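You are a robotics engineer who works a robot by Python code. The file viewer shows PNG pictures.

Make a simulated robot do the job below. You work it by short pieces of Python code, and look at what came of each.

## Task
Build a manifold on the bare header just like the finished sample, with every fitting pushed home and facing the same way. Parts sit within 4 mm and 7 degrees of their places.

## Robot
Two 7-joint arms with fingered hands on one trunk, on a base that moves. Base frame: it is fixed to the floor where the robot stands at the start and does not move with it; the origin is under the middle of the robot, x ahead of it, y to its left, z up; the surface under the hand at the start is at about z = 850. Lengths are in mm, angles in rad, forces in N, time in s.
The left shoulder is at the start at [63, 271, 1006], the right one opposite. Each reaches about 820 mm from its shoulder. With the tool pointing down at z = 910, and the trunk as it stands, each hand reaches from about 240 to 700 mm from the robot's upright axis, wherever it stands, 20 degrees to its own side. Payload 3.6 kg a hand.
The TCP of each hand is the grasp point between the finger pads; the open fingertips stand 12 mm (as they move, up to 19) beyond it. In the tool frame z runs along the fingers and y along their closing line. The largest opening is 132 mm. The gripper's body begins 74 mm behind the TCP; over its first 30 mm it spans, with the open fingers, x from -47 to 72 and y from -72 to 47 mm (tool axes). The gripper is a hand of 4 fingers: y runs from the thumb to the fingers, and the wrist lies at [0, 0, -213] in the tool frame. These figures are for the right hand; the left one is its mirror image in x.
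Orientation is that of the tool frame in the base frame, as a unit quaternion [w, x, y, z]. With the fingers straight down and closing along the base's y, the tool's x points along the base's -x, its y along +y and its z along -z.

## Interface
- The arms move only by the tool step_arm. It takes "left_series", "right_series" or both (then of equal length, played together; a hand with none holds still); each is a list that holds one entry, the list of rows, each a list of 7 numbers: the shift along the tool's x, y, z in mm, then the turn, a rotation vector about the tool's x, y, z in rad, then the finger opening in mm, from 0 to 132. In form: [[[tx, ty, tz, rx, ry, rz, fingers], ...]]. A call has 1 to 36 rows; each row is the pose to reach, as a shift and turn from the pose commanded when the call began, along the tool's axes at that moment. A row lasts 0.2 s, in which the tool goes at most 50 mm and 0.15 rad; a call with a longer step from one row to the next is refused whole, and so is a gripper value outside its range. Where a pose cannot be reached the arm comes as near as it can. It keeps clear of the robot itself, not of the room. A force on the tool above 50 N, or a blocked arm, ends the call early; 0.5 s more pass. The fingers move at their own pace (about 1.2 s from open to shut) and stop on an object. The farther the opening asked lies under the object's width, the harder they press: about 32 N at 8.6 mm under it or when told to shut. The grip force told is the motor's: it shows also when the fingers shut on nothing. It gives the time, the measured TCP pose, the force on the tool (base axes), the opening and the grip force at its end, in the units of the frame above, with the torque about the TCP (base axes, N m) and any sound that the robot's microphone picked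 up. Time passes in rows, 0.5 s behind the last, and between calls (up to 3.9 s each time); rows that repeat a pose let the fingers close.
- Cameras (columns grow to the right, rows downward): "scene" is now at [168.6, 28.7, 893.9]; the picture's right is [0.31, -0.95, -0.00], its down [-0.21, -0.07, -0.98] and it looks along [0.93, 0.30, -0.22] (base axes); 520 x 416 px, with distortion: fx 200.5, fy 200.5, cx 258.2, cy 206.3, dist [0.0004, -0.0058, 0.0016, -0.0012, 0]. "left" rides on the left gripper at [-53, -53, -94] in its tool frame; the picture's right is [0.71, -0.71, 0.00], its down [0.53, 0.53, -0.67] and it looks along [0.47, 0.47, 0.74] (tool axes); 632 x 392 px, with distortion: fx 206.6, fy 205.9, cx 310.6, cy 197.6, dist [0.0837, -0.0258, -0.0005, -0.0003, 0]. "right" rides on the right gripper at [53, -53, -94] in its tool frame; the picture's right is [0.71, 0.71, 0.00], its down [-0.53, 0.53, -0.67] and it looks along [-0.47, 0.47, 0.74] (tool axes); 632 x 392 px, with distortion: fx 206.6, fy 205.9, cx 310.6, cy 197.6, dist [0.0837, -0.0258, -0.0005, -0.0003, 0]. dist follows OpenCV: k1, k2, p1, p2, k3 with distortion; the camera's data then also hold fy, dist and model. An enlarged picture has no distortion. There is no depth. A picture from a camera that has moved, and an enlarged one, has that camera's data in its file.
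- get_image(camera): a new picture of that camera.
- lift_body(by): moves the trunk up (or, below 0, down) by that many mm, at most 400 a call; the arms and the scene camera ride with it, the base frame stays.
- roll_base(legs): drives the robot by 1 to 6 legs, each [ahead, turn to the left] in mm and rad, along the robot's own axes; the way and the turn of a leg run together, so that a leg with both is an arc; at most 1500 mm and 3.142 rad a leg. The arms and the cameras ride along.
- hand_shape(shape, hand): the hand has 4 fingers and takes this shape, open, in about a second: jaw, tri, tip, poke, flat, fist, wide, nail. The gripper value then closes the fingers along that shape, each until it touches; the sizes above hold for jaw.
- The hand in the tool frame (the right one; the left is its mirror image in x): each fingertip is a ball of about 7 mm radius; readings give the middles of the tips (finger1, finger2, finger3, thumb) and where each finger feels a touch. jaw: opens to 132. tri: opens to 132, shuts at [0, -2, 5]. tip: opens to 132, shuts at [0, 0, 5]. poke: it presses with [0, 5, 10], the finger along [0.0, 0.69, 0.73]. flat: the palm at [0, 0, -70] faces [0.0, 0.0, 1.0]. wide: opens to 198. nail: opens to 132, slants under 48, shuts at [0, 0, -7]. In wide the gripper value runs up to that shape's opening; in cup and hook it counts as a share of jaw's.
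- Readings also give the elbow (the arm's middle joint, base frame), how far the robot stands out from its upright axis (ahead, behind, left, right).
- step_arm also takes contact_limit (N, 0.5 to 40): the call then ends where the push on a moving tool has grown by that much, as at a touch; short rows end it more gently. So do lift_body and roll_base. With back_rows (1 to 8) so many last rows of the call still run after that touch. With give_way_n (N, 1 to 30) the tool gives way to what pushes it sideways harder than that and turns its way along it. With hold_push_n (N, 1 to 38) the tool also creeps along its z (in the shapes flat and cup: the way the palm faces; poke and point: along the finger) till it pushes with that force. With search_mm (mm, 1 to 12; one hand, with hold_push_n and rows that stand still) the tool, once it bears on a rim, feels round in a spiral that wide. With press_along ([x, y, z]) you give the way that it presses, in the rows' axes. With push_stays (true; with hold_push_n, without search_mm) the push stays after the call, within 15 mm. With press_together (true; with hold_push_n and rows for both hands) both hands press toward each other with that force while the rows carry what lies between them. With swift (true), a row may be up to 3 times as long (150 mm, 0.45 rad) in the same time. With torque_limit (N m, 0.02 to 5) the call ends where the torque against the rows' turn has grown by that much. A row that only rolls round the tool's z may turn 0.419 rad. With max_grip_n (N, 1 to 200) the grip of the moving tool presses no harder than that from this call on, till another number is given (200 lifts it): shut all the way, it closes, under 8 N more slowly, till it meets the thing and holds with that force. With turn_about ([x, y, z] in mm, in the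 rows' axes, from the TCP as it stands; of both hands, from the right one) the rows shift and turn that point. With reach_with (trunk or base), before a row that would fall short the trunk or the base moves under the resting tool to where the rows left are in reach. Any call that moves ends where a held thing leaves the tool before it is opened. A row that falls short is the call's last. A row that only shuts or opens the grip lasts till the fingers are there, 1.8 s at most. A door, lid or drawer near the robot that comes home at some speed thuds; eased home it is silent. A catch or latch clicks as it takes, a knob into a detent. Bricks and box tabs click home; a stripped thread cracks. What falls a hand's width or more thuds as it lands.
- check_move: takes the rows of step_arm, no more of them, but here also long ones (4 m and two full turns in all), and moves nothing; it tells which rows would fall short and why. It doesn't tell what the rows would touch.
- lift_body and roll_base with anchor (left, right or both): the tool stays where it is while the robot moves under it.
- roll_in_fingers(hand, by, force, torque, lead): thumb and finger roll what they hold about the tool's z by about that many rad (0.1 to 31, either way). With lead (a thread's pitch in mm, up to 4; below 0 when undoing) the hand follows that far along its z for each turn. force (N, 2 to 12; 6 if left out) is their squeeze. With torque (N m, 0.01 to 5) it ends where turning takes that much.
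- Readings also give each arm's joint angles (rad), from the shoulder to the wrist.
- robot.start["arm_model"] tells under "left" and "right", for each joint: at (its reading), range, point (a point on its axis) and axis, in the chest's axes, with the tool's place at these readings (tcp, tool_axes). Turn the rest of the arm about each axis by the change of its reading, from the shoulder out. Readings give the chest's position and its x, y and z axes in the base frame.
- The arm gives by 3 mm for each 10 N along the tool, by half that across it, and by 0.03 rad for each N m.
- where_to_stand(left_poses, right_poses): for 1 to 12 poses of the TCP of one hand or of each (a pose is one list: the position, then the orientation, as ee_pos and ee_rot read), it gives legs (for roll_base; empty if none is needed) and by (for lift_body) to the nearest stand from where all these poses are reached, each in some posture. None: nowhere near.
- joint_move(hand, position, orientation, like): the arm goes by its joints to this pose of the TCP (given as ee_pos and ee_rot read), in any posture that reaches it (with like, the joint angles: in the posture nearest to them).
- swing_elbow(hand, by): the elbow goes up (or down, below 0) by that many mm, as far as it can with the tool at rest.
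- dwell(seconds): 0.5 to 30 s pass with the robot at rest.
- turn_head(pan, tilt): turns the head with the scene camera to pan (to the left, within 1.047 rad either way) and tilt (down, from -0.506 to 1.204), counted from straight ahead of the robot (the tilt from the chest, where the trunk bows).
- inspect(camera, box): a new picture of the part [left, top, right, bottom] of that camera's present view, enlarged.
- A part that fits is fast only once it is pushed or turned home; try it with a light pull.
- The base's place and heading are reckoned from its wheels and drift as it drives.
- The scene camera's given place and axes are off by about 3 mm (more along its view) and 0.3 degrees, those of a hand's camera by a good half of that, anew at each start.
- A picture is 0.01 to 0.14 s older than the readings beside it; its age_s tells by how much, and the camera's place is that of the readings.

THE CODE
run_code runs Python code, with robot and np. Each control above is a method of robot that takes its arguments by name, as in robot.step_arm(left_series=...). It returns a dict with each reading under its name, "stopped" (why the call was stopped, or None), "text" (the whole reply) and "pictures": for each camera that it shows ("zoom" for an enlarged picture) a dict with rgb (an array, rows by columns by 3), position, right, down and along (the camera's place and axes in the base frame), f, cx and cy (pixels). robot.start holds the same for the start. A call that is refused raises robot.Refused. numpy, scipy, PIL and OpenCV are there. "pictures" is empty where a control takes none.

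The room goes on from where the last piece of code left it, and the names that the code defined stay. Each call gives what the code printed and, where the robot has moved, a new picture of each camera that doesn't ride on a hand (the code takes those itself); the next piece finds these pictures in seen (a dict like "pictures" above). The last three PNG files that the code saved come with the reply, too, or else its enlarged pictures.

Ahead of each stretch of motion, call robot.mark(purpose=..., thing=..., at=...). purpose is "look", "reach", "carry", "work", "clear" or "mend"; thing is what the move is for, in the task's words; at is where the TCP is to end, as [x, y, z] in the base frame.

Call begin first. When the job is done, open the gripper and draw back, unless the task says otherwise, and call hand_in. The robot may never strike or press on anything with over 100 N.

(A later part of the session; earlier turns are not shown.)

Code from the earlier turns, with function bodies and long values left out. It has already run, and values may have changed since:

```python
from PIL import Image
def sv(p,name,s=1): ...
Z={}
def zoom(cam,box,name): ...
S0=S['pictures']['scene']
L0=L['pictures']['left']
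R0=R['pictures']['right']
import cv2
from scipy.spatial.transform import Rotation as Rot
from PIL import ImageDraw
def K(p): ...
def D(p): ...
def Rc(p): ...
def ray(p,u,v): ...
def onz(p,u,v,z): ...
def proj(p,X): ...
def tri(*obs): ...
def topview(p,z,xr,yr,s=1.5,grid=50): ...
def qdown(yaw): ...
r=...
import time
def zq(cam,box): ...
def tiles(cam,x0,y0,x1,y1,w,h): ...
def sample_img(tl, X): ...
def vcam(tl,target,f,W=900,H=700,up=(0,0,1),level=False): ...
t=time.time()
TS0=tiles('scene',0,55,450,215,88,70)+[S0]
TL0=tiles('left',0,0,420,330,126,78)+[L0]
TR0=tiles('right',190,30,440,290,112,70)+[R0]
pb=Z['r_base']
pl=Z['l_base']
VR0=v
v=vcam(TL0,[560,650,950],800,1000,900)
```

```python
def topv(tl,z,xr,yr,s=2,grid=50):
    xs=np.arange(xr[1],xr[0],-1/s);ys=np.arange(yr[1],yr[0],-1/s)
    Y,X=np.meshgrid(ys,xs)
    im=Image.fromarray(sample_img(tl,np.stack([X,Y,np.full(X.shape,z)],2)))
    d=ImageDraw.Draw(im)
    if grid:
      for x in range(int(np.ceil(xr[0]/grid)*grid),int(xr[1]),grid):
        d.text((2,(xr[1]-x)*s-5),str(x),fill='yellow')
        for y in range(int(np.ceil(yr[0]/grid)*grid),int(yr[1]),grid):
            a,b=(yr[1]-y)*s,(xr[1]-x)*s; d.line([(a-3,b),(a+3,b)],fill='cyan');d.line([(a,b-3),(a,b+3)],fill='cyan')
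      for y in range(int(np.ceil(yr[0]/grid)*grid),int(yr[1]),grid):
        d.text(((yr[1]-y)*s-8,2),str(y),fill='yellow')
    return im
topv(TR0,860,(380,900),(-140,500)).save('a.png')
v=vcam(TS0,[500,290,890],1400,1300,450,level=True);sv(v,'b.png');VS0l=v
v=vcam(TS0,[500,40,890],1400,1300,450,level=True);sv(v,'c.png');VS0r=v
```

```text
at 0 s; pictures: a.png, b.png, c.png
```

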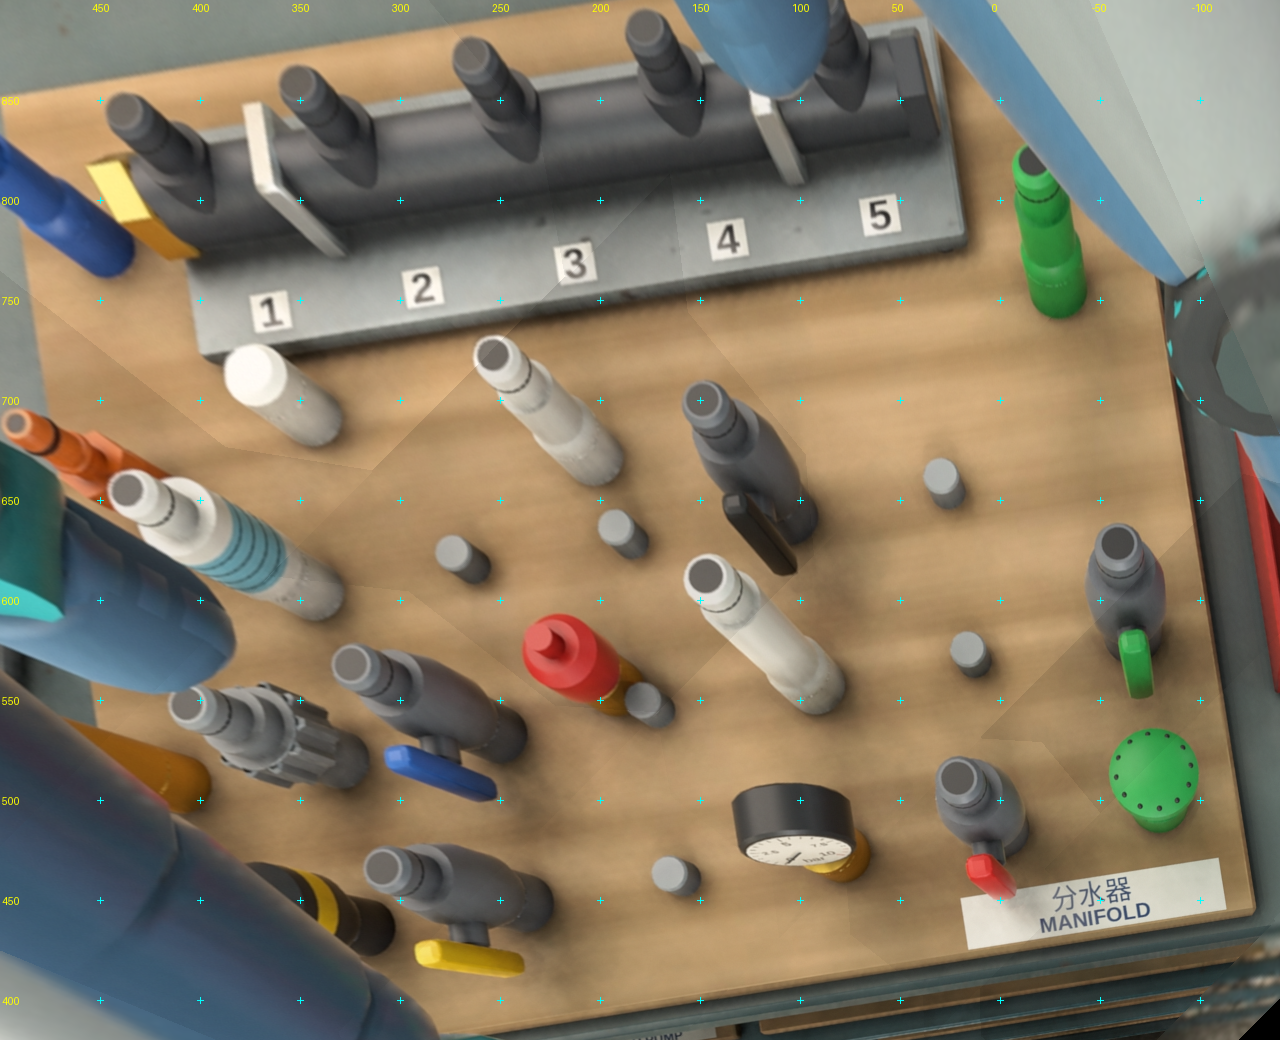

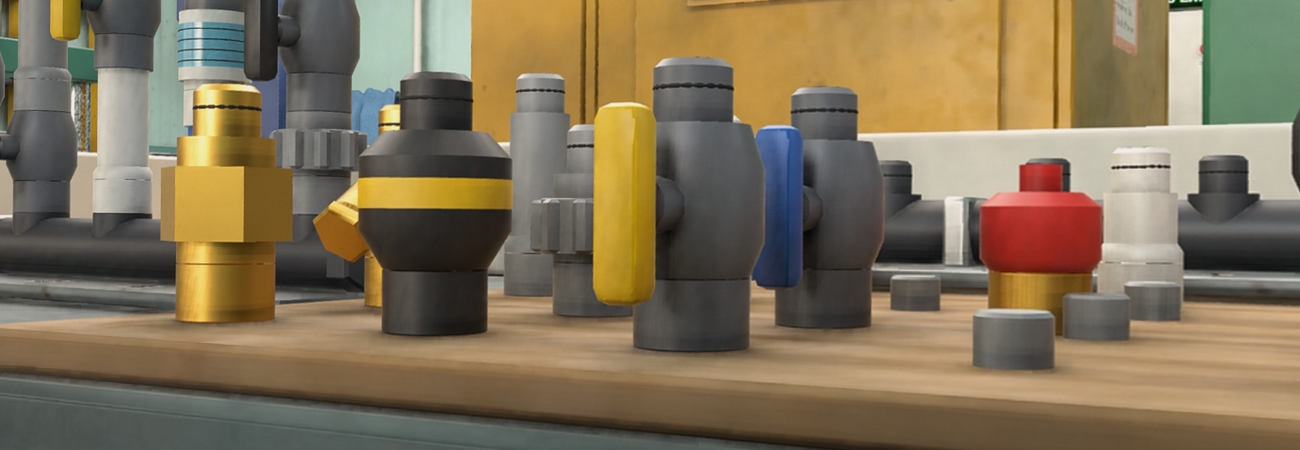

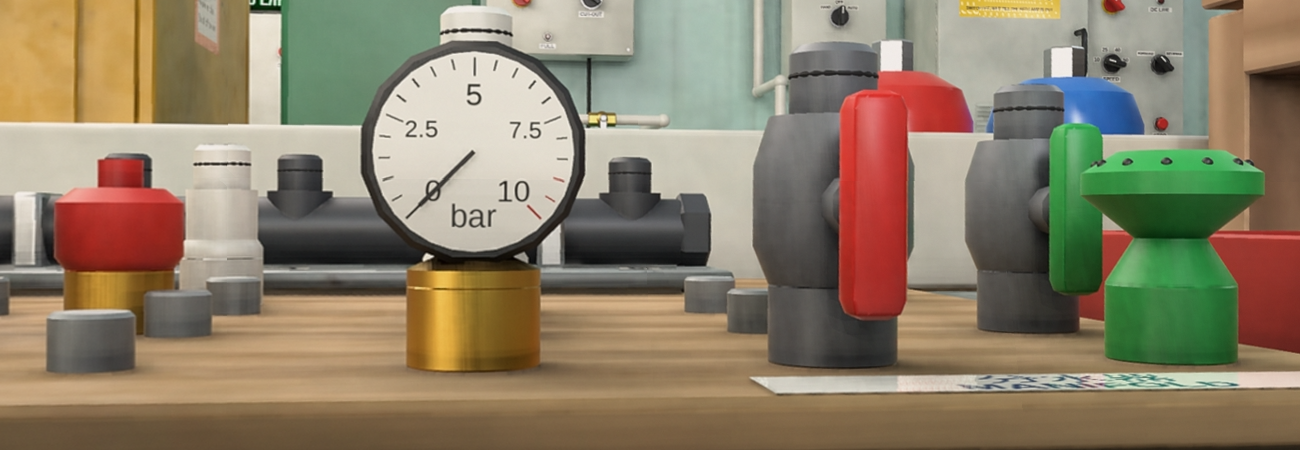

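```python
AM=robot.start['arm_model']
def fk(hand,q,chest_p,chest_R):
    m=AM[hand];R=np.eye(3);t=np.zeros(3);pts=[];axs=[]
    for i in range(7):
        a=np.array(m['axis'][i]);a=a/np.linalg.norm(a);p=np.array(m['point'][i])
        pts.append(R@p+t);axs.append(R@a)
        Ri=Rot.from_rotvec(a*(q[i]-m['at'][i])).as_matrix()
        t=R@(p-Ri@p)+t;R=R@Ri
    tcp=R@np.array(m['tcp'])+t;Rt=R@np.array(m['tool_axes']).T
    return chest_R@tcp+chest_p,chest_R@Rt,np.array(pts)@chest_R.T+chest_p,np.array(axs)@chest_R.T
cp=np.array(robot.start['chest position']);cR=np.array(robot.start['chest axes']).T
o=fk('right',robot.start['right_joint angles'],cp,cR);print(o[0],o[1].round(2),o[2].round())
def Rdown(yaw): return (Rot.from_euler('z',yaw,degrees=True)*Rot.from_quat([0,1,0,0])).as_matrix()
def ik(hand,P,Rt,cp,cR,q0,it=80,marg=0.1):
    rg=np.array(AM[hand]['range']);lo=rg[:,0]+marg;hi=rg[:,1]-marg;lo[3]=0.3;q=np.clip(np.array(q0,float),lo,hi);mid=(lo+hi)/2
    for k in range(it):
        p,R,pts,ax=fk(hand,q,cp,cR)
        e=np.r_[(P-p)/300,Rot.from_matrix(Rt@R.T).as_rotvec()]
        if np.linalg.norm(e)<2e-3 and k>12: break
        J=np.vstack([np.cross(ax,p-pts).T/300,ax.T])
        free=np.ones(7)
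        for _ in range(3):
            Jf=J*free;Ji=Jf.T@np.linalg.inv(Jf@Jf.T+1e-3*np.eye(6))
            g=-((q-mid)/(hi-lo)*2)**5*0.3*free*(k<it-15)
            dq=Ji@e+(np.eye(7)-Ji@Jf)@g
            bad=((q+dq>hi)&(q>hi-1e-6))|((q+dq<lo)&(q<lo+1e-6))
            if not bad.any():break
            free[bad]=0
        n=np.abs(dq).max()
        q=np.clip(q+dq*min(1,0.3/max(n,1e-9)),lo,hi)
    p,R,pts,ax=fk(hand,q,cp,cR)
    return q,np.linalg.norm(P-p)+300*Rot.from_matrix(Rt@R.T).magnitude(),pts
th=np.radians(9.05);nB=np.array([np.cos(th),np.sin(th)]);tB=np.array([-np.sin(th),np.cos(th)])
def W(u,v,z): return np.r_[u*nB+v*tB,z]
def UV(x,y): return round(float(np.dot([x,y],nB)),1),round(float(np.dot([x,y],tB)),1)
parts0={'hex':(411,402),'reg':(436,317),'Vy':(449,238),'gauge':(474,80),'Vr':(486,1),'rose':(499,-80),'Y':(508,409),'union':(520,330),'Vb':(533,251),'vent':(556,188),'Wl':(558,92),'Vg':(584,-67),'grey':(592,421),'filt':(604,343),'Vk':(642,106),'Ws':(671,203),'cap':(691,343),'Gn':(756,-28),'Bn':(775,447),'orange':(630,385)}
for k,v in parts0.items(): print(k,UV(*v),end='; ')
print()
for uv in [(505,177),(574,203),(649,231),(732,262)]: print([UV(*onz(VR0,*uv,z)[:2]) for z in (905,910,915)])
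print('shelf foot',onz(pb,372,205,0),onz(pb,410,175,0))
print(tri((VR0,649,231),(VS0r,302,157)),tri((VR0,732,262),(VS0r,632,158)),tri((VR0,574,203),(VS0r,128,156)),tri((VR0,505,177),(VS0l,895,162)))
print(tri((VR0,574,203),(VS0l,1048,160)),tri((VR0,649,231),(VS0l,1222,157)))
```

```text
[ 414.90579453  -49.78365167 1179.57163371] [[-1. -0.  0.]
 [-0.  1. -0.]
 [-0. -0. -1.]] [[  48. -215.  972.]
 [  64. -272. 1006.]
 [ 121. -273. 1080.]
 [ 259. -247. 1250.]
 [ 316. -197. 1309.]
 [ 415.  -50. 1392.]
 [ 415.  -50. 1337.]]
hex (469.1, 332.3); reg (480.4, 244.5); Vy (480.8, 164.4); gauge (480.7, 4.4); Vr (480.1, -75.5); rose (480.2, -157.5); Y (566.0, 324.0); union (565.4, 244.1); Vb (565.8, 164.0); vent (578.7, 98.2); Wl (565.5, 3.1); Vg (566.2, -158.0); grey (650.9, 322.6); filt (650.4, 243.7); Vk (650.7, 3.7); Ws (694.6, 94.9); cap (736.4, 230.0); Gn (742.2, -146.6); Bn (835.7, 319.5); orange (682.7, 281.1); 
[(837.7, 245.5), (830.9, 240.0), (824.1, 234.5)]
[(838.3, 168.6), (831.6, 164.1), (824.8, 159.7)]
[(839.3, 92.3), (832.5, 88.8), (825.7, 85.4)]
[(840.3, 15.2), (833.5, 12.8), (826.6, 10.5)]
shelf foot [-203.4215332   850.52521515    0.        ] [-292.4174047  839.9806034    0.       ]
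(array([797.8, 209.6, 918. ]), [1.6, 1.6]) (array([771.3,  86.5, 933.3]), [34.3, 34.3]) (array([786.1, 283.8, 917.7]), [0.6, 0.6]) (array([772.8, 355.3, 918.5]), [0.9, 0.9])
(array([785.6, 283.4, 918. ]), [0.5, 0.5]) (array([797.9, 210.3, 918.1]), [0.9, 0.9])
at 0 s; pictures: none, as the robot has not moved
```

```python
pts_uv=[(469,332,915),(480,244,915),(481,164,915),(481,4,900),(480,-158,900),(566,324,915),(579,98,890),(566,-158,915),(742,-147,900),(836,320,900),(836,320,1000),(821,230,935),(821,-66,935),(821,230,1140),(821,-66,1140),(480,100,1030),(650,100,1130)]
def evalst(ub,vb,head,lift,bow,yaws,hand='right',marg=0.12):
    Rz=Rot.from_euler('z',head+9.05,degrees=True).as_matrix()
    c=W(ub,vb,0)+Rz@np.array([25.6,-4,973+lift]);Rr=Rz@Rot.from_euler('y',bow).as_matrix()
    res=[]
    for yaw in yaws:
        # best seed at center
        Rt=Rdown(9.05+yaw);bestn=None
        for q0 in ([0.6,1.0,0,1.5,0,1.0,0],[1.0,1.4,-1.2,1.3,1.5,-1.3,0],[1.0,1.4,-1.2,1.3,-1.5,1.3,0]):
            q,e,_=ik(hand,W(650,90,980),Rt,c,Rr,q0,marg=marg)
            if e>2: continue
            es=[ik(hand,W(*p),Rt,c,Rr,q,it=45,marg=marg)[1] for p in pts_uv]
            n=[i for i,e in enumerate(es) if e>2]
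            if bestn is None or len(n)<len(bestn[0]): bestn=(n,q.round(2),round(max(es)))
        res.append(bestn)
    return res
t=time.time()
for head,ub,vb in [(65,65,150),(80,90,120),(90,110,60)]:
  for lift in (200,300):
    print(head,ub,vb,lift,evalst(ub,vb,head,lift,0.0,[45]),round(time.time()-t))
```

```text
65 65 150 200 [([0, 1, 2, 3, 6, 15], array([ 0.76,  2.44, -1.38,  2.29, -1.21,  0.9 ,  1.88]), 152)] 2
65 65 150 300 [([1, 2, 3, 15], array([-0.84,  1.17,  0.6 ,  2.19, -1.84,  1.52,  2.05]), 132)] 3
80 90 120 200 [None] 3
80 90 120 300 [([0, 1, 2, 3, 4, 14, 15, 16], array([-0.99,  0.65,  0.89,  2.33, -1.97,  1.73,  1.92]), 184)] 4
90 110 60 200 [None] 5
90 110 60 300 [None] 5
at 0 s; pictures: none, as the robot has not moved
```

```python
for q4 in (0.035,0.3,0.6,1,1.5,2,2.3,2.4,2.51):
    q=list(AM['right']['at']);q[3]=q4
    _,_,pts,_=fk('right',q,np.zeros(3),np.eye(3));print(q4,round(np.linalg.norm(pts[5]-pts[1])),end='; ')
print()
rng=np.random.default_rng(0)
seeds=[[0.6,1.0,0,1.5,0,1.0,0],[1.0,1.4,-1.2,1.3,1.5,-1.3,0],[1.0,1.4,-1.2,1.3,-1.5,1.3,0],[2.6,0.6,-1.6,0.9,2.4,-1.9,-0.6],[-0.5,1.5,1,1.5,-2,1.5,0]]
Rr=Rot.from_euler('y',0.0).as_matrix();c=np.array([25.6,-4,1273.])
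t=time.time()
for dz in (-60,-150,-250,-350,-420,-500):
    print('TCP z minus shoulder z',dz)
    for ang in (0,-30,-60,-90,-120):
        s=''
        for r in range(100,640,40):
            P=np.array([54+r*np.cos(np.radians(ang)),-275+r*np.sin(np.radians(ang)),1310+dz])
            ok=False
            for q0 in seeds[1:4]:
                if ik('right',P,Rdown(ang),c,Rr,q0,it=40,marg=0.05)[1]<2: ok=True;break
            s+='#' if ok else '.'
        print('  ',ang,s)
print(list(range(100,640,40)),time.time()-t)
```

```text
0.035 601; 0.3 602; 0.6 590; 1 555; 1.5 479; 2 374; 2.3 299; 2.4 273; 2.51 243; 
TCP z minus shoulder z -60
   0 ...##########.
   -30 ...##########.
   -60 ...##########.
   -90 ..........###.
   -120 ..............
TCP z minus shoulder z -150
   0 ....#########.
   -30 ....#########.
   -60 .....########.
   -90 ..........###.
   -120 ......#######.
TCP z minus shoulder z -250
   0 ....#########.
   -30 ....#########.
   -60 .....########.
   -90 ........#####.
   -120 .....#########
TCP z minus shoulder z -350
   0 ....#########.
   -30 ....#########.
   -60 ....#########.
   -90 ....#######.#.
   -120 .....########.
TCP z minus shoulder z -420
   0 ..###########.
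   -30 ..###########.
   -60 ..###########.
   -90 ...######.###.
   -120 ...##.#######.
TCP z minus shoulder z -500
   0 ############..
   -30 ############..
   -60 ############..
   -90 ############..
   -120 ############..
[100, 140, 180, 220, 260, 300, 340, 380, 420, 460, 500, 540, 580, 620] 26.07339596748352
at 0 s; pictures: none, as the robot has not moved
```

```python
topv([R0,Z['r_base']],0,(-1300,700),(-1000,1400),s=0.45,grid=200).save('a.png')
topv([L0,Z['l_base']],0,(-1300,700),(-600,1800),s=0.45,grid=200).save('b.png')
v=vcam([L0,Z['l_base']]+TL0,[-100,900,800],330,1000,800);sv(v,'c.png')
```

```text
at 0 s; pictures: a.png, b.png, c.png
```

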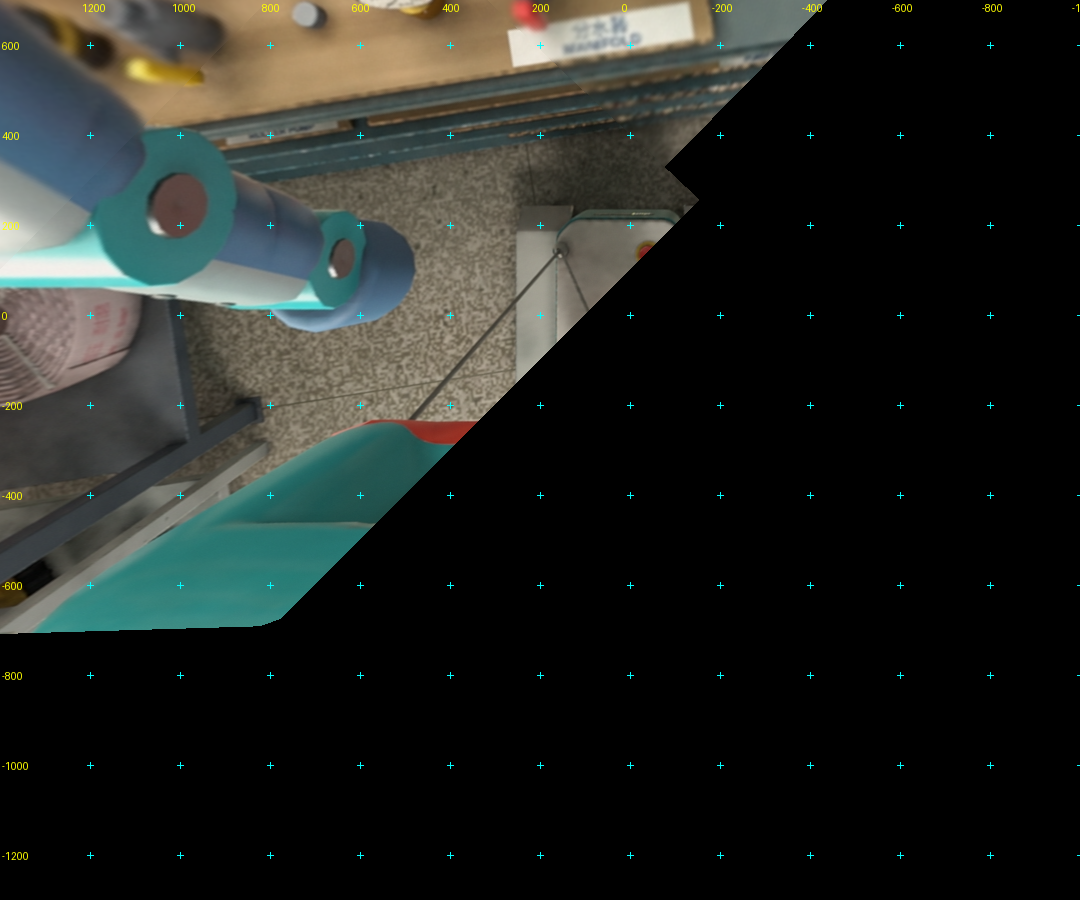

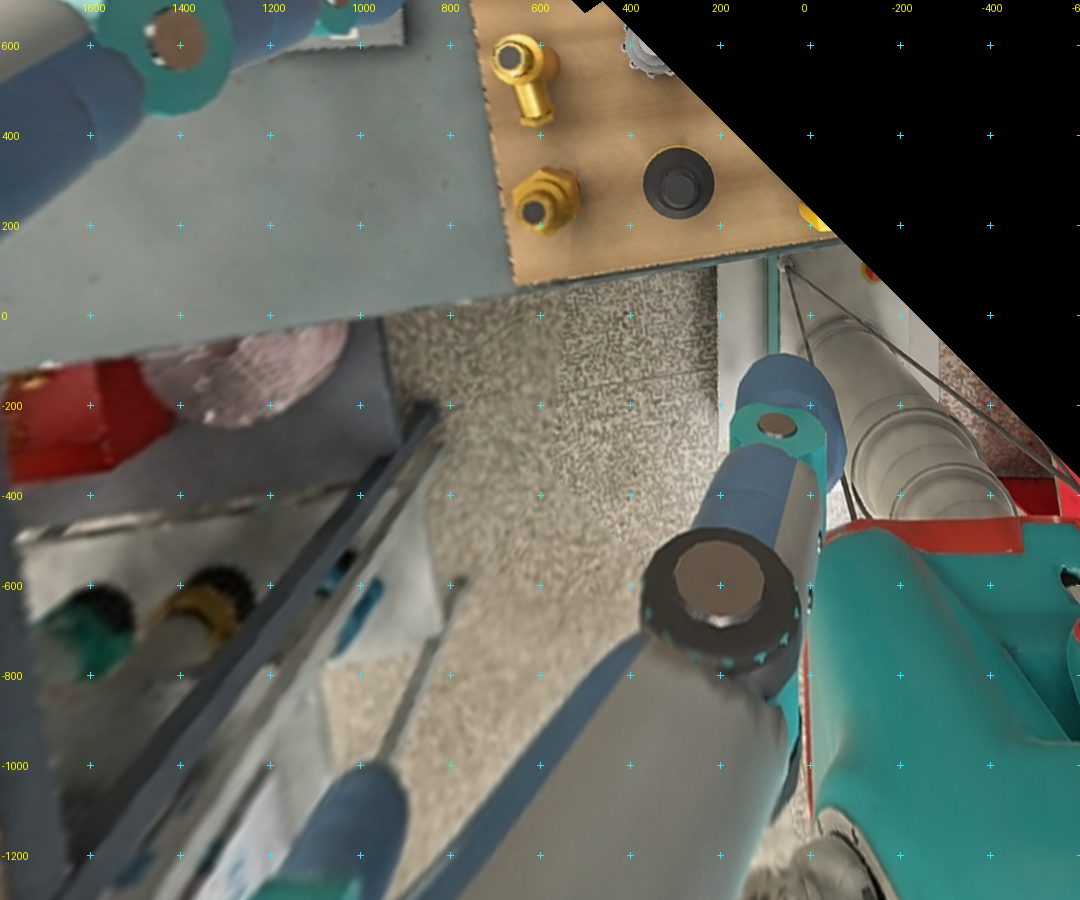

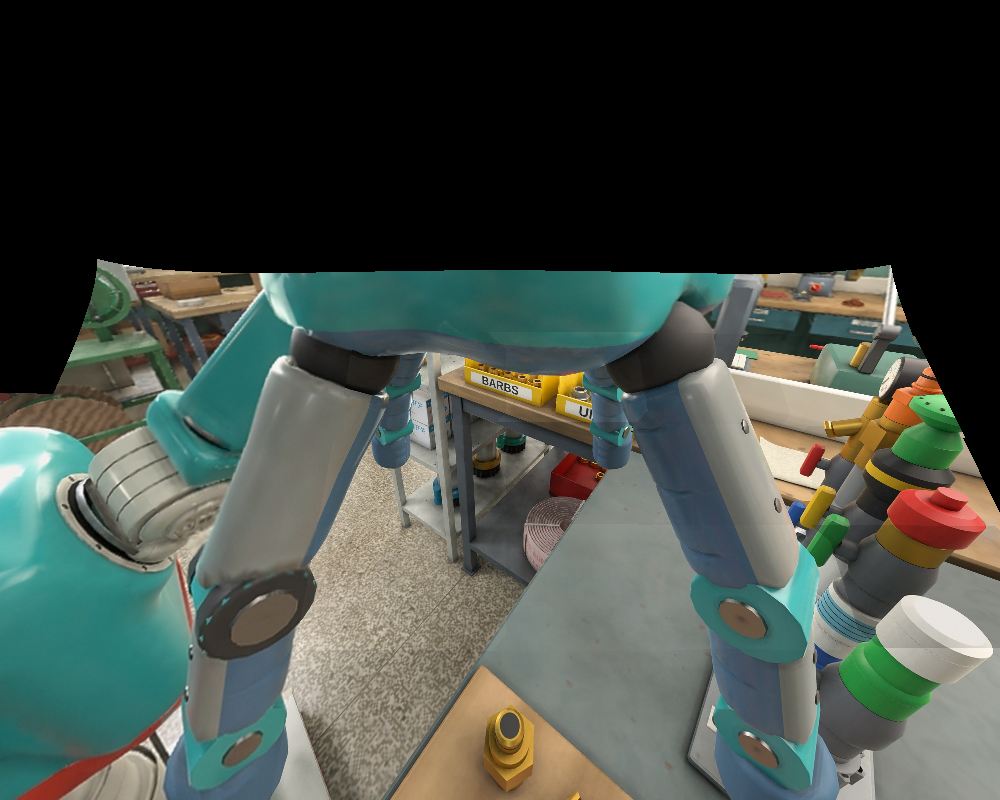

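```python
robot.mark(purpose='reach',thing='fittings on the board',at=[416,-50,1177])
r=robot.lift_body(by=280,anchor='both');print(r['text'])
```

```text
time: 4.5
left_ee_pos: [430.2, 376.3, 1140.1]
left_ee_rot: [-0.001, 0.0, 1.0, 0.0]
left_force: [-0.1, 1.1, 0.7]
left_ft_torque: [-0.01, -0.02, 0.01]
left_finger_gap: 131.6
left_grip_force: 0.0
left_shape: jaw
left_fingertips: [[-72.9, 0.4, 5.3], [-0.9, 72.7, 5.1], [72.8, -0.3, 5.5], [0.0, -73.4, 5.5]]
left_joint angles: [2.149, 1.41, -2.171, 1.84, -1.103, 1.26, -0.984]
left_elbow: [182.8, 509.1, 1432.3]
right_ee_pos: [416.3, -49.5, 1175.3]
right_ee_rot: [-0.002, -0.002, 1.0, 0.001]
right_force: [-0.3, -0.2, 0.1]
right_ft_torque: [-0.01, 0.02, -0.03]
right_finger_gap: 132.0
right_grip_force: 0.1
right_shape: jaw
right_fingertips: [[72.0, -0.6, 5.2], [-0.4, 72.3, 4.5], [-72.4, -0.5, 4.7], [-0.2, -73.0, 4.7]]
right_joint angles: [2.155, 0.654, -1.775, 1.642, 2.215, -1.269, -0.361]
right_elbow: [295.5, -304.1, 1458.1]
trunk travel left (down, up): [-530.0, 146.0]
robot x, y, heading: [3.8, 3.7, -0.002]
stands out: [510.0, 260.0, 587.0, 369.0]
chest position: [2.4, 1.0, 1251.3]
chest axes: [[1.0, 0.0, -0.007], [0.0, 1.0, 0.0], [0.007, 0.0, 1.0]]
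head pan, tilt: [0.312, 0.218]
at 5 s; pictures: scene
```

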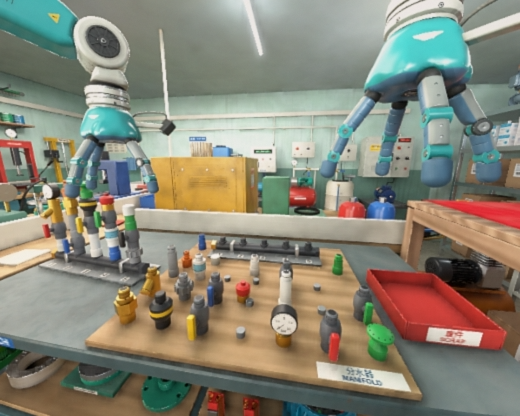

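```python
S1=seen['scene'];print({k:v for k,v in S1.items() if k!='rgb'})
TS1=tiles('scene',20,175,430,400,88,70)+[S1]
v=vcam(TS1,[600,170,880],900,1300,900);sv(v,'a.png');VS1=v
v=vcam(TS1,[560,660,980],1500,1000,800);sv(v,'b.png');VS1s=v
zq('scene',[305,0,520,200]);
sv(zq('scene',[305,20,520,195]),'c.png',2)
```

```text
{'position': array([ 164.8,   28.7, 1180.1]), 'right': array([ 3.069e-01, -9.517e-01, -2.000e-04]), 'down': array([-0.2063, -0.0663, -0.9762]), 'along': array([ 0.9291,  0.2997, -0.2167]), 'f': 200.5, 'cx': 258.2, 'cy': 206.3, 'fy': 200.5, 'dist': array([ 0.0004, -0.0058,  0.0016, -0.0012,  0.    ]), 'model': 'radial', 'age_s': 0.013}
at 5 s; pictures: a.png, b.png, c.png
```

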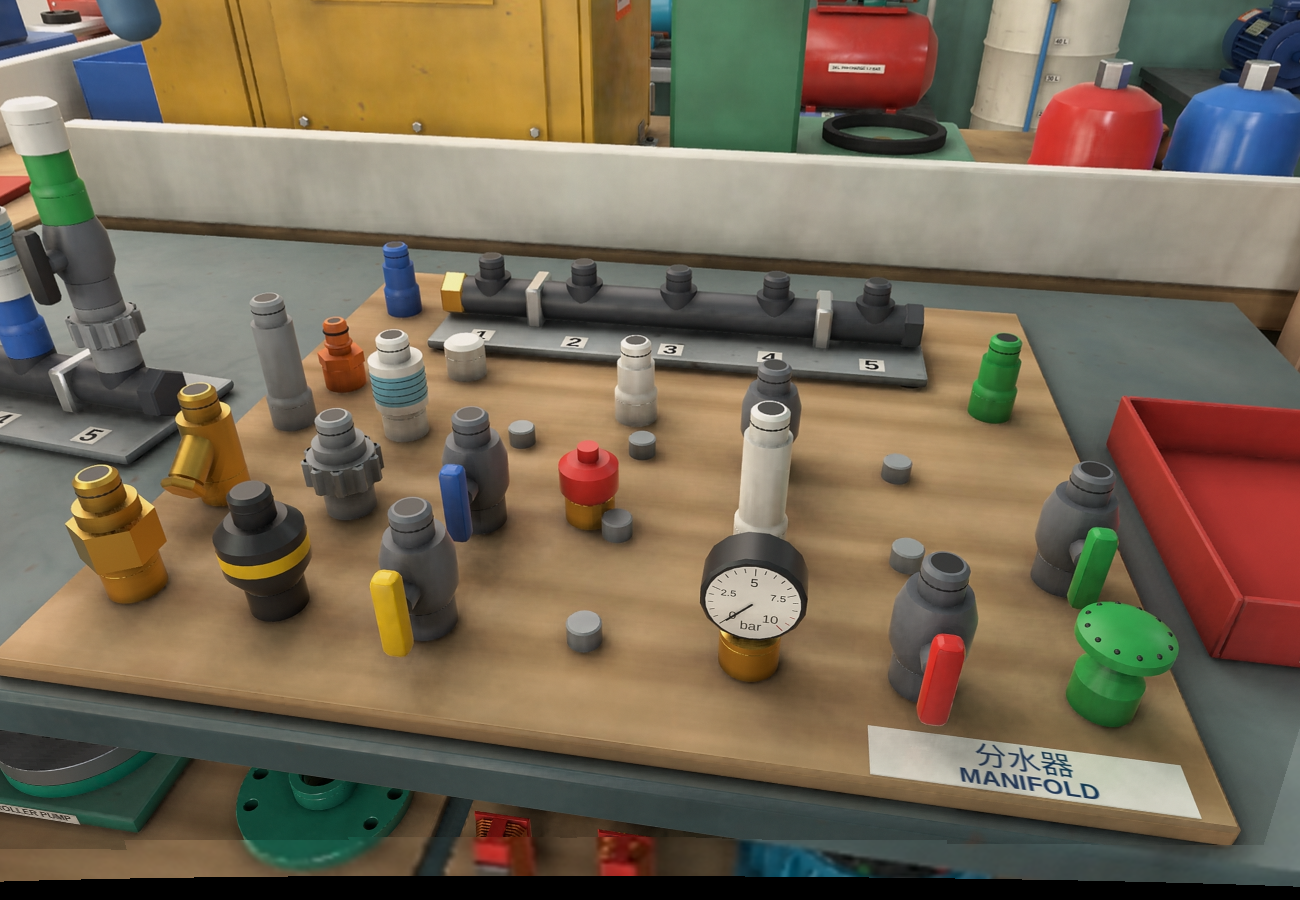

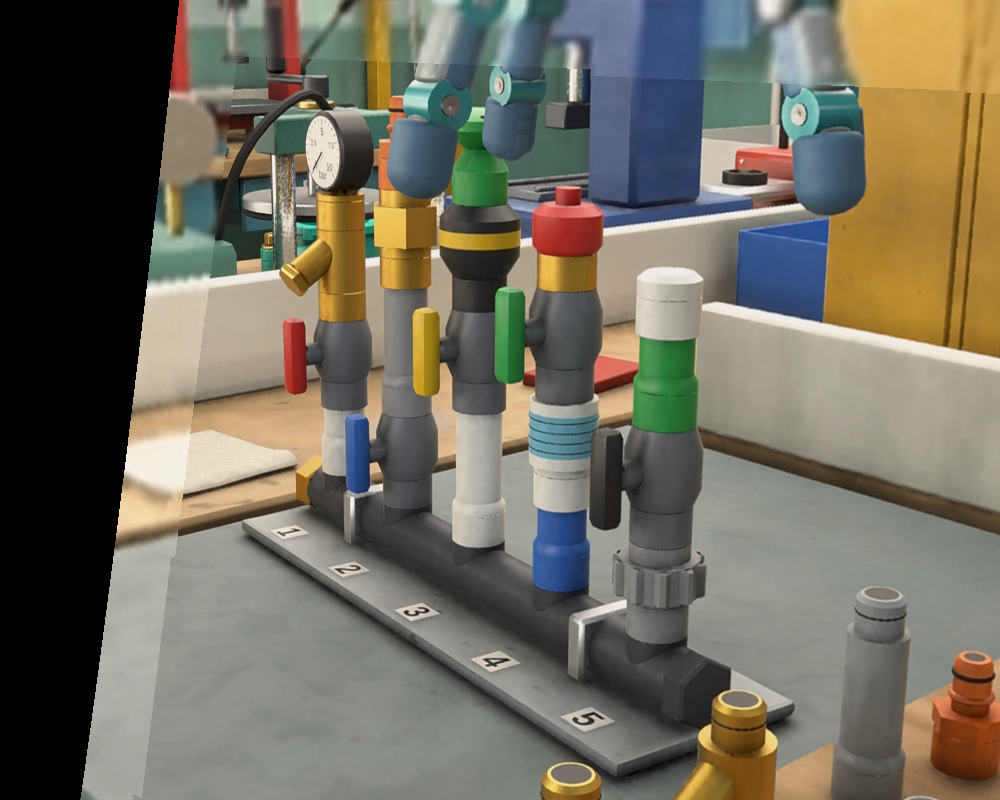

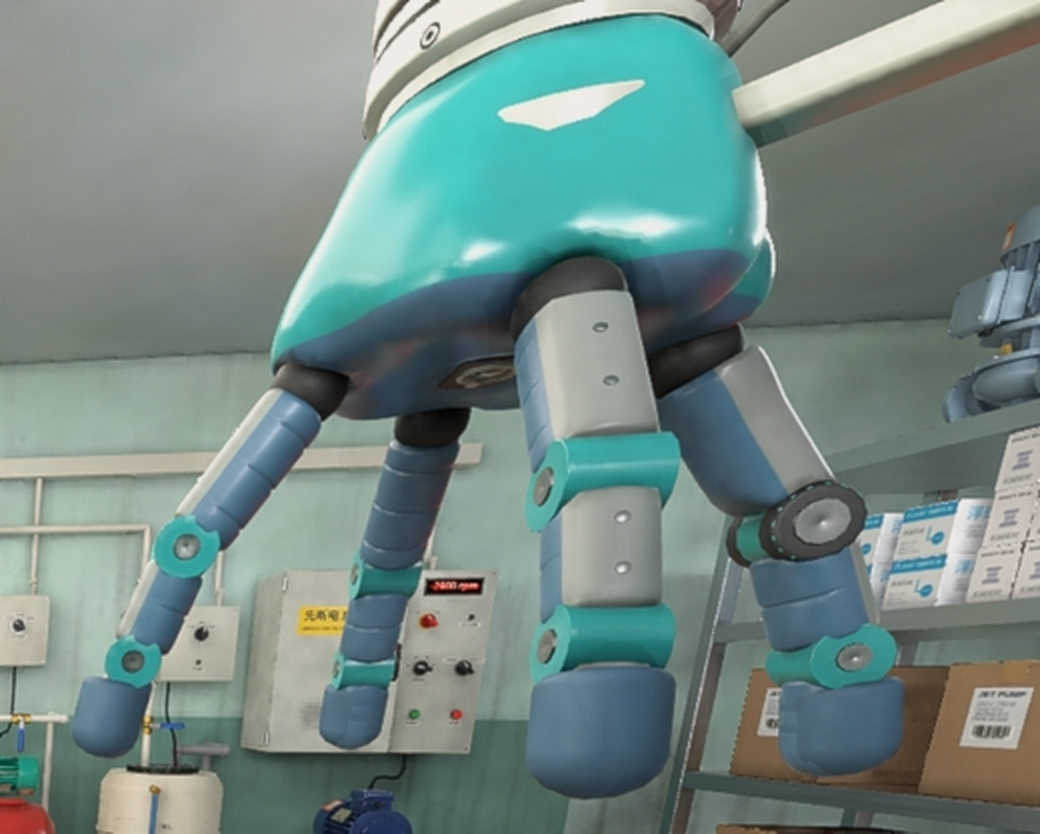

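```python
lb=Z['l_board']
obs={
'hex':[(VS1,97,474),(lb,379,257),(VS0l,227,86)],
'reg':[(VS1,250,490),(lb,468,128),(VS0l,436,74)],
'Vy':[(VS1,408,506),(VR0,246,432),(VS0l,693,60)],
'Vr':[(VS1,946,562),(VR0,577,653),(VS0r,833,45)],
'rose':[(VS1,1128,629),(VR0,720,770),(VS0r,1172,150)],
'Y':[(VS1,198,389),(lb,251,159)],
'union':[(VS1,333,415),(VR0,272,320),(lb,333,2)],
'Vb':[(VS1,469,413),(VR0,349,354),(VS0l,824,88)],
'vent':[(VS1,587,446),(VR0,439,405),(VS0l,1040,165)],
'Wl':[(VS1,770,409),(VR0,545,442),(VS0r,476,8)],
'Vg':[(VS1,1096,469),(VR0,808,609),(VS0r,1029,86)],
'grey':[(VS1,266,298),(lb,64,33),(VS0l,540,75)],
'filt':[(VS1,391,336),(VR0,356,253)],
'Vk':[(VS1,774,365),(VR0,624,380)],
'Ws':[(VS1,635,341),(VR0,547,307),(VS0l,1141,149)],
'cap':[(VS1,464,342),(VR0,449,253)],
'Gn':[(VS1,1007,338),(VR0,896,408)],
'Bn':[(VS1,395,245),(VR0,442,143)],
'orange':[(VS1,334,321),(VR0,351,214)],
'p1':[(VS1,491,257),(VR0,504,176)],
'p2':[(VS1,583,262),(VR0,574,203),(VS0l,1048,160)],
'p3':[(VS1,679,269),(VR0,649,231),(VS0l,1222,157)],
'p4':[(VS1,776,275),(VR0,732,262)],
'p5':[(VS1,877,283),(VS0r,632,158)],
'gauge':[(VS1,754,603),(VR0,439,606),(VS0r,473,152)],
}
M0={}
for k,o in obs.items():
    X,e=tri(*o);M0[k]=X;print(k,X,UV(*X[:2]),e)
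print('gauge base',onz(VS1,749,661,860))
```

```text
hex [421.9 392.9 932.3] (478.4, 321.6) [0.2, 0.9, 0.9]
reg [433.6 313.5 932.1] (477.5, 241.4) [0.3, 0.6, 0.9]
Vy [448.3 237.  931.4] (480.0, 163.5) [1.5, 0.6, 1.2]
Vr [ 4.852e+02 -6.000e-01  9.304e+02] (479.1, -76.9) [1.2, 1.4, 1.2]
rose [496.9 -79.5 906.3] (478.2, -156.7) [2.8, 2.9, 1.9]
Y [506.2 406.4 931.6] (563.8, 321.7) [0.0, 0.0]
union [517.  327.7 923. ] (562.1, 242.3) [0.1, 2.3, 2.3]
Vb [532.2 249.8 931.1] (564.9, 163.0) [1.2, 0.6, 1.1]
vent [556.5 191.8 906.9] (579.7, 101.9) [1.7, 0.8, 1.0]
Wl [556.8  91.6 949.4] (564.3, 2.9) [1.6, 1.5, 1.2]
Vg [582.5 -67.2 929.5] (564.7, -158.0) [1.5, 2.1, 1.2]
grey [590.7 420.1 949.9] (649.4, 322.0) [0.9, 0.1, 0.9]
filt [604.8 344.  928.2] (651.4, 244.6) [0.2, 0.2]
Vk [644.7 106.7 926.7] (653.5, 4.0) [0.8, 0.8]
Ws [670.8 202.5 916.4] (694.3, 94.5) [1.4, 1.3, 1.5]
cap [693.8 345.6 882.1] (739.5, 232.2) [0.6, 0.6]
Gn [759.9 -28.9 912.3] (745.9, -148.1) [2.0, 2.0]
Bn [776.1 447.7 915.7] (836.9, 320.0) [0.4, 0.4]
orange [650.7 422.1 906.8] (709.0, 314.5) [0.2, 0.2]
p1 [775.4 360.4 916.3] (822.4, 233.9) [0.6, 0.6]
p2 [785.7 284.1 917.6] (820.6, 157.0) [1.3, 0.4, 1.2]
p3 [797.2 210.2 917.5] (820.3, 82.2) [1.5, 1.4, 0.9]
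p4 [813.2 138.6 915. ] (824.9, 9.0) [1.4, 1.4]
p5 [813.3  60.5 917.2] (812.7, -68.2) [1.5, 1.5]
gauge [461.8  76.9 905.7] (468.1, 3.3) [1.5, 1.8, 0.9]
gauge base [468.78898949  77.67160397 860.        ]
at 5 s; pictures: none, as the robot has not moved
```

```python
def qR(q): return Rot.from_quat([q[1],q[2],q[3],q[0]]).as_matrix()
def rel(p0,R0_,P,Rt,g):
    return [*(R0_.T@(np.array(P)-p0)).round(2).tolist(),*Rot.from_matrix(R0_.T@Rt).as_rotvec().round(4).tolist(),float(g)]
cur=r
def chk_stance(ub,vb,head,dl,path,yaw):
    p0=np.array(cur['right_ee_pos']);R0_=qR(cur['right_ee_rot'])
    Rz=Rot.from_euler('z',head+9.05,degrees=True).as_matrix()
    rows=[]
    for i,(u,v,z) in enumerate(path):
        P=Rz.T@(W(u,v,z-dl)-W(ub,vb,0))+[3.8,3.7,0]
        rows.append(rel(p0,R0_,P,Rz.T@Rdown(9.05+yaw),60))
    return robot.check_move(right_series=[rows])
L1=[(600,300,1150),(694,95,960),(694,95,895),(740,150,1000),(820,232,935),(820,232,1000),(837,320,895),(837,320,980),(820,7,990),(820,7,935),(820,7,1000),(564,242,990),(564,242,895),(600,200,1000),(820,-68,1000),(820,-68,935),(820,-68,1000),(564,162,990),(564,162,895),(564,162,960),(820,157,1000),(820,157,935),(820,157,1000),(564,2,990),(564,2,920),(564,2,990),(820,82,1000)]
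for st in [(75,205,65),(60,215,60),(90,190,72)]:
  for yaw in (-45,135):
    o=chk_stance(*st,0,L1,yaw);print(st,yaw,o['text'])
```

```text
Traceback (most recent call last):
  File "code16", line 16, in <module>
    o=chk_stance(*st,0,L1,yaw);print(st,yaw,o['text'])
  File "code16", line 12, in chk_stance
    return robot.check_move(right_series=[rows])
           ~~~~~~~~~~~~~~~~^^^^^^^^^^^^^^^^^^^^^
Refused: row 25 goes too far
at 5 s; pictures: scene
```

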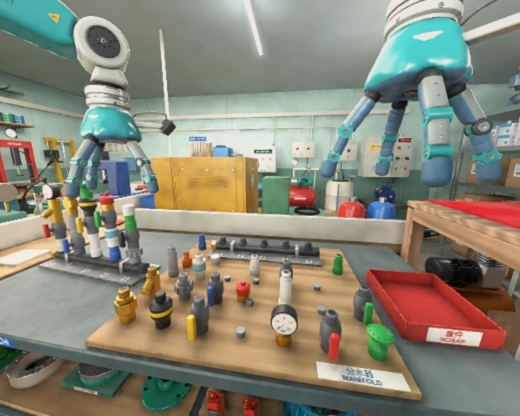

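```python
L1=L1[:21]
for st in [(75,205,65),(60,215,60),(90,190,72)]:
  for yaw in (-45,45,135):
    t=time.time()
    try:o=chk_stance(*st,0,L1,yaw);print(st,yaw,o['text'],round(time.time()-t))
    except Exception as e: print(e)
```

```text
(75, 205, 65) -45 right hand would fall short: row 18 (row 18: joint 4 at its end (1 is at the shoulder); short by 21.0 mm and 0.0 rad; another posture of the arm reaches the last pose; with reach_with the robot looks for a place from which the rows are in reach)
right fingertips at the last pose, as now bent (base frame): [[297.0, -624.0, 999.0], [340.0, -716.0, 999.0], [247.0, -759.0, 999.0], [204.0, -666.0, 999.0]] 3
(75, 205, 65) 45 right hand would fall short: row 18 (row 18: joint 4 at its end (1 is at the shoulder); short by 20.0 mm and 0.0 rad; another posture of the arm reaches the last pose; with reach_with the robot looks for a place from which the rows are in reach)
right fingertips at the last pose, as now bent (base frame): [[205.0, -666.0, 999.0], [297.0, -624.0, 999.0], [340.0, -716.0, 999.0], [247.0, -760.0, 999.0]] 3
(75, 205, 65) 135 right hand would fall short: row 9, 10, 11, 12, 15, 16, 17, 18 (row 9: joint 7 at its end (1 is at the shoulder); short by 168.0 mm and 0.0 rad; another posture of the arm reaches the last pose; with reach_with the robot looks for a place from which the rows are in reach)
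right fingertips at the last pose, as now bent (base frame): [[247.0, -759.0, 999.0], [205.0, -666.0, 999.0], [297.0, -624.0, 999.0], [341.0, -716.0, 999.0]] 2
(60, 215, 60) -45 every row is in reach
right fingertips at the last pose, as now bent (base frame): [[349.0, -614.0, 999.0], [400.0, -702.0, 999.0], [312.0, -752.0, 999.0], [260.0, -664.0, 999.0]] 1
(60, 215, 60) 45 every row is in reach
right fingertips at the last pose, as now bent (base frame): [[261.0, -664.0, 999.0], [349.0, -614.0, 999.0], [400.0, -702.0, 999.0], [311.0, -753.0, 999.0]] 0
(60, 215, 60) 135 right hand would fall short: row 7, 8, 9, 10, 11, 12, 15, 16, 17, 18, 21 (row 7: joint 7 at its end (1 is at the shoulder); short by 56.0 mm and 0.0 rad; another posture of the arm reaches the last pose; with reach_with the robot looks for a place from which the rows are in reach)
right fingertips at the last pose, as now bent (base frame): [[312.0, -752.0, 999.0], [261.0, -664.0, 999.0], [349.0, -614.0, 999.0], [401.0, -702.0, 999.0]] 2
(90, 190, 72) -45 right hand would fall short: row 18, 19, 20 (row 18: joint 2, 4 at its end (1 is at the shoulder); short by 56.0 mm and 0.0 rad; another posture of the arm reaches the last pose; with reach_with the robot looks for a place from which the rows are in reach)
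right fingertips at the last pose, as now bent (base frame): [[228.0, -636.0, 999.0], [259.0, -733.0, 999.0], [162.0, -764.0, 999.0], [130.0, -666.0, 998.0]] 3
(90, 190, 72) 45 right hand would fall short: row 18, 19, 20 (row 18: joint 2, 4 at its end (1 is at the shoulder); short by 58.0 mm and 0.0 rad; another posture of the arm reaches the last pose; with reach_with the robot looks for a place from which the rows are in reach)
right fingertips at the last pose, as now bent (base frame): [[131.0, -667.0, 998.0], [228.0, -636.0, 999.0], [259.0, -733.0, 999.0], [161.0, -765.0, 999.0]] 2
(90, 190, 72) 135 right hand would fall short: row 9, 10, 11, 12, 15, 16, 17, 18, 19, 20, 21 (row 9: joint 3, 7 at its end (1 is at the shoulder); short by 168.0 mm and 0.017 rad; another posture of the arm reaches the last pose; with reach_with the robot looks for a place from which the rows are in reach)
right fingertips at the last pose, as now bent (base frame): [[162.0, -764.0, 999.0], [131.0, -667.0, 998.0], [228.0, -636.0, 999.0], [260.0, -733.0, 999.0]] 2
at 5 s; pictures: scene
```

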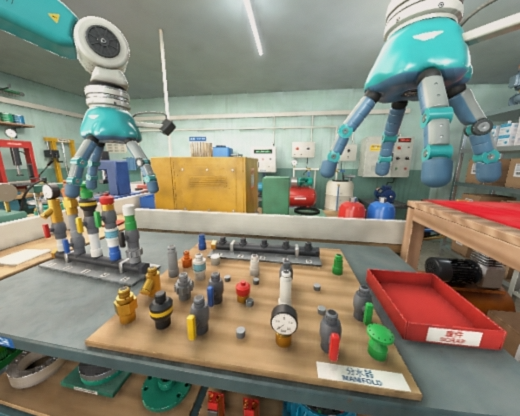

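```python
paths={
'L2a':[(700,150,1100),(520,-78,990),(479,-78,960),(479,-78,895),(479,-78,990),(820,232,1020),(820,232,975),(820,232,1050),(649,242,980),(649,242,895),(649,242,980),(820,7,1020),(820,7,975),(820,7,1040),(649,2,980),(649,2,895),(649,2,980),(820,-68,1020),(820,-68,980),(820,-68,1050)],
'L2b':[(820,0,1100),(649,322,1000),(649,322,920),(649,322,1000),(820,157,1050),(820,157,1010),(820,157,1080),(520,162,1000),(479,162,960),(479,162,895),(479,162,990),(820,82,1050),(820,82,1010),(820,82,1080),(746,-148,980),(746,-148,890),(746,-148,980),(820,-68,1070),(820,-68,1030)],
'L3':[(820,0,1100),(564,-158,980),(564,-158,895),(564,-158,980),(820,7,1070),(820,7,1030),(820,7,1100),(479,322,960),(479,322,895),(479,322,980),(820,157,1100),(820,157,1065),(820,157,1130),(479,242,960),(479,242,895),(479,242,980),(820,82,1100)],
'L4':[(820,0,1100),(479,2,970),(479,2,900),(479,2,980),(820,232,1130),(820,232,1095),(820,232,1170),(479,-158,960),(479,-158,895),(479,-158,980),(820,82,1160),(820,82,1120),(820,82,1180),(739,232,1000),(739,232,875),(739,232,960),(820,-68,1100)]}
for st in [(60,215,60),(65,220,60)]:
 for dl in (90,130):
  for k,p in paths.items():
    try:o=chk_stance(*st,dl,p,-45);print(st,dl,k,o['text'].split('\n')[0][:150])
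    except Exception as e: print(k,e)
o=chk_stance(65,220,60,0,L1,-45);print(o['text'])
```

```text
(60, 215, 60) 90 L2a every row is in reach
(60, 215, 60) 90 L2b right hand would fall short: row 11, 15, 16, 17 (row 11: joint 3, 4 at its end (1 is at the shoulder); short by 20.0 mm and 0.017 rad; another posture
(60, 215, 60) 90 L3 right hand would fall short: row 2, 3, 4 (row 2: joint 3, 5 at its end (1 is at the shoulder); short by 6.0 mm and 0.0 rad; another posture of the arm
(60, 215, 60) 90 L4 right hand would fall short: row 8, 14, 15, 16, 17 (row 8: joint 3 at its end (1 is at the shoulder); short by 66.0 mm and 0.0 rad; another posture of
(60, 215, 60) 130 L2a every row is in reach
(60, 215, 60) 130 L2b every row is in reach
(60, 215, 60) 130 L3 right hand would fall short: row 2, 3, 4, 5 (row 2: joint 3, 5 at its end (1 is at the shoulder); short by 53.0 mm and 0.0 rad; another posture of the
(60, 215, 60) 130 L4 right hand would fall short: row 8, 14, 15, 16, 17 (row 8: joint 3 at its end (1 is at the shoulder); short by 101.0 mm and 0.0 rad; another posture o
(65, 220, 60) 90 L2a every row is in reach
(65, 220, 60) 90 L2b right hand would fall short: row 11, 15, 16, 17 (row 11: joint 4 at its end (1 is at the shoulder); short by 30.0 mm and 0.0 rad; another posture of t
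(65, 220, 60) 90 L3 right hand would fall short: row 2, 3, 4 (row 2: joint 3, 5 at its end (1 is at the shoulder); short by 11.0 mm and 0.0 rad; another posture of the ar
(65, 220, 60) 90 L4 right hand would fall short: row 8, 14, 15, 16, 17 (row 8: joint 3 at its end (1 is at the shoulder); short by 67.0 mm and 0.0 rad; another posture of
(65, 220, 60) 130 L2a every row is in reach
(65, 220, 60) 130 L2b every row is in reach
(65, 220, 60) 130 L3 right hand would fall short: row 2, 3, 4, 5 (row 2: joint 3, 5 at its end (1 is at the shoulder); short by 57.0 mm and 0.0 rad; another posture of the
(65, 220, 60) 130 L4 right hand would fall short: row 8, 14, 15, 16, 17 (row 8: joint 3 at its end (1 is at the shoulder); short by 101.0 mm and 0.0 rad; another posture o
every row is in reach
right fingertips at the last pose, as now bent (base frame): [[343.0, -612.0, 999.0], [393.0, -700.0, 999.0], [305.0, -751.0, 999.0], [253.0, -662.0, 999.0]]
at 5 s; pictures: scene
```

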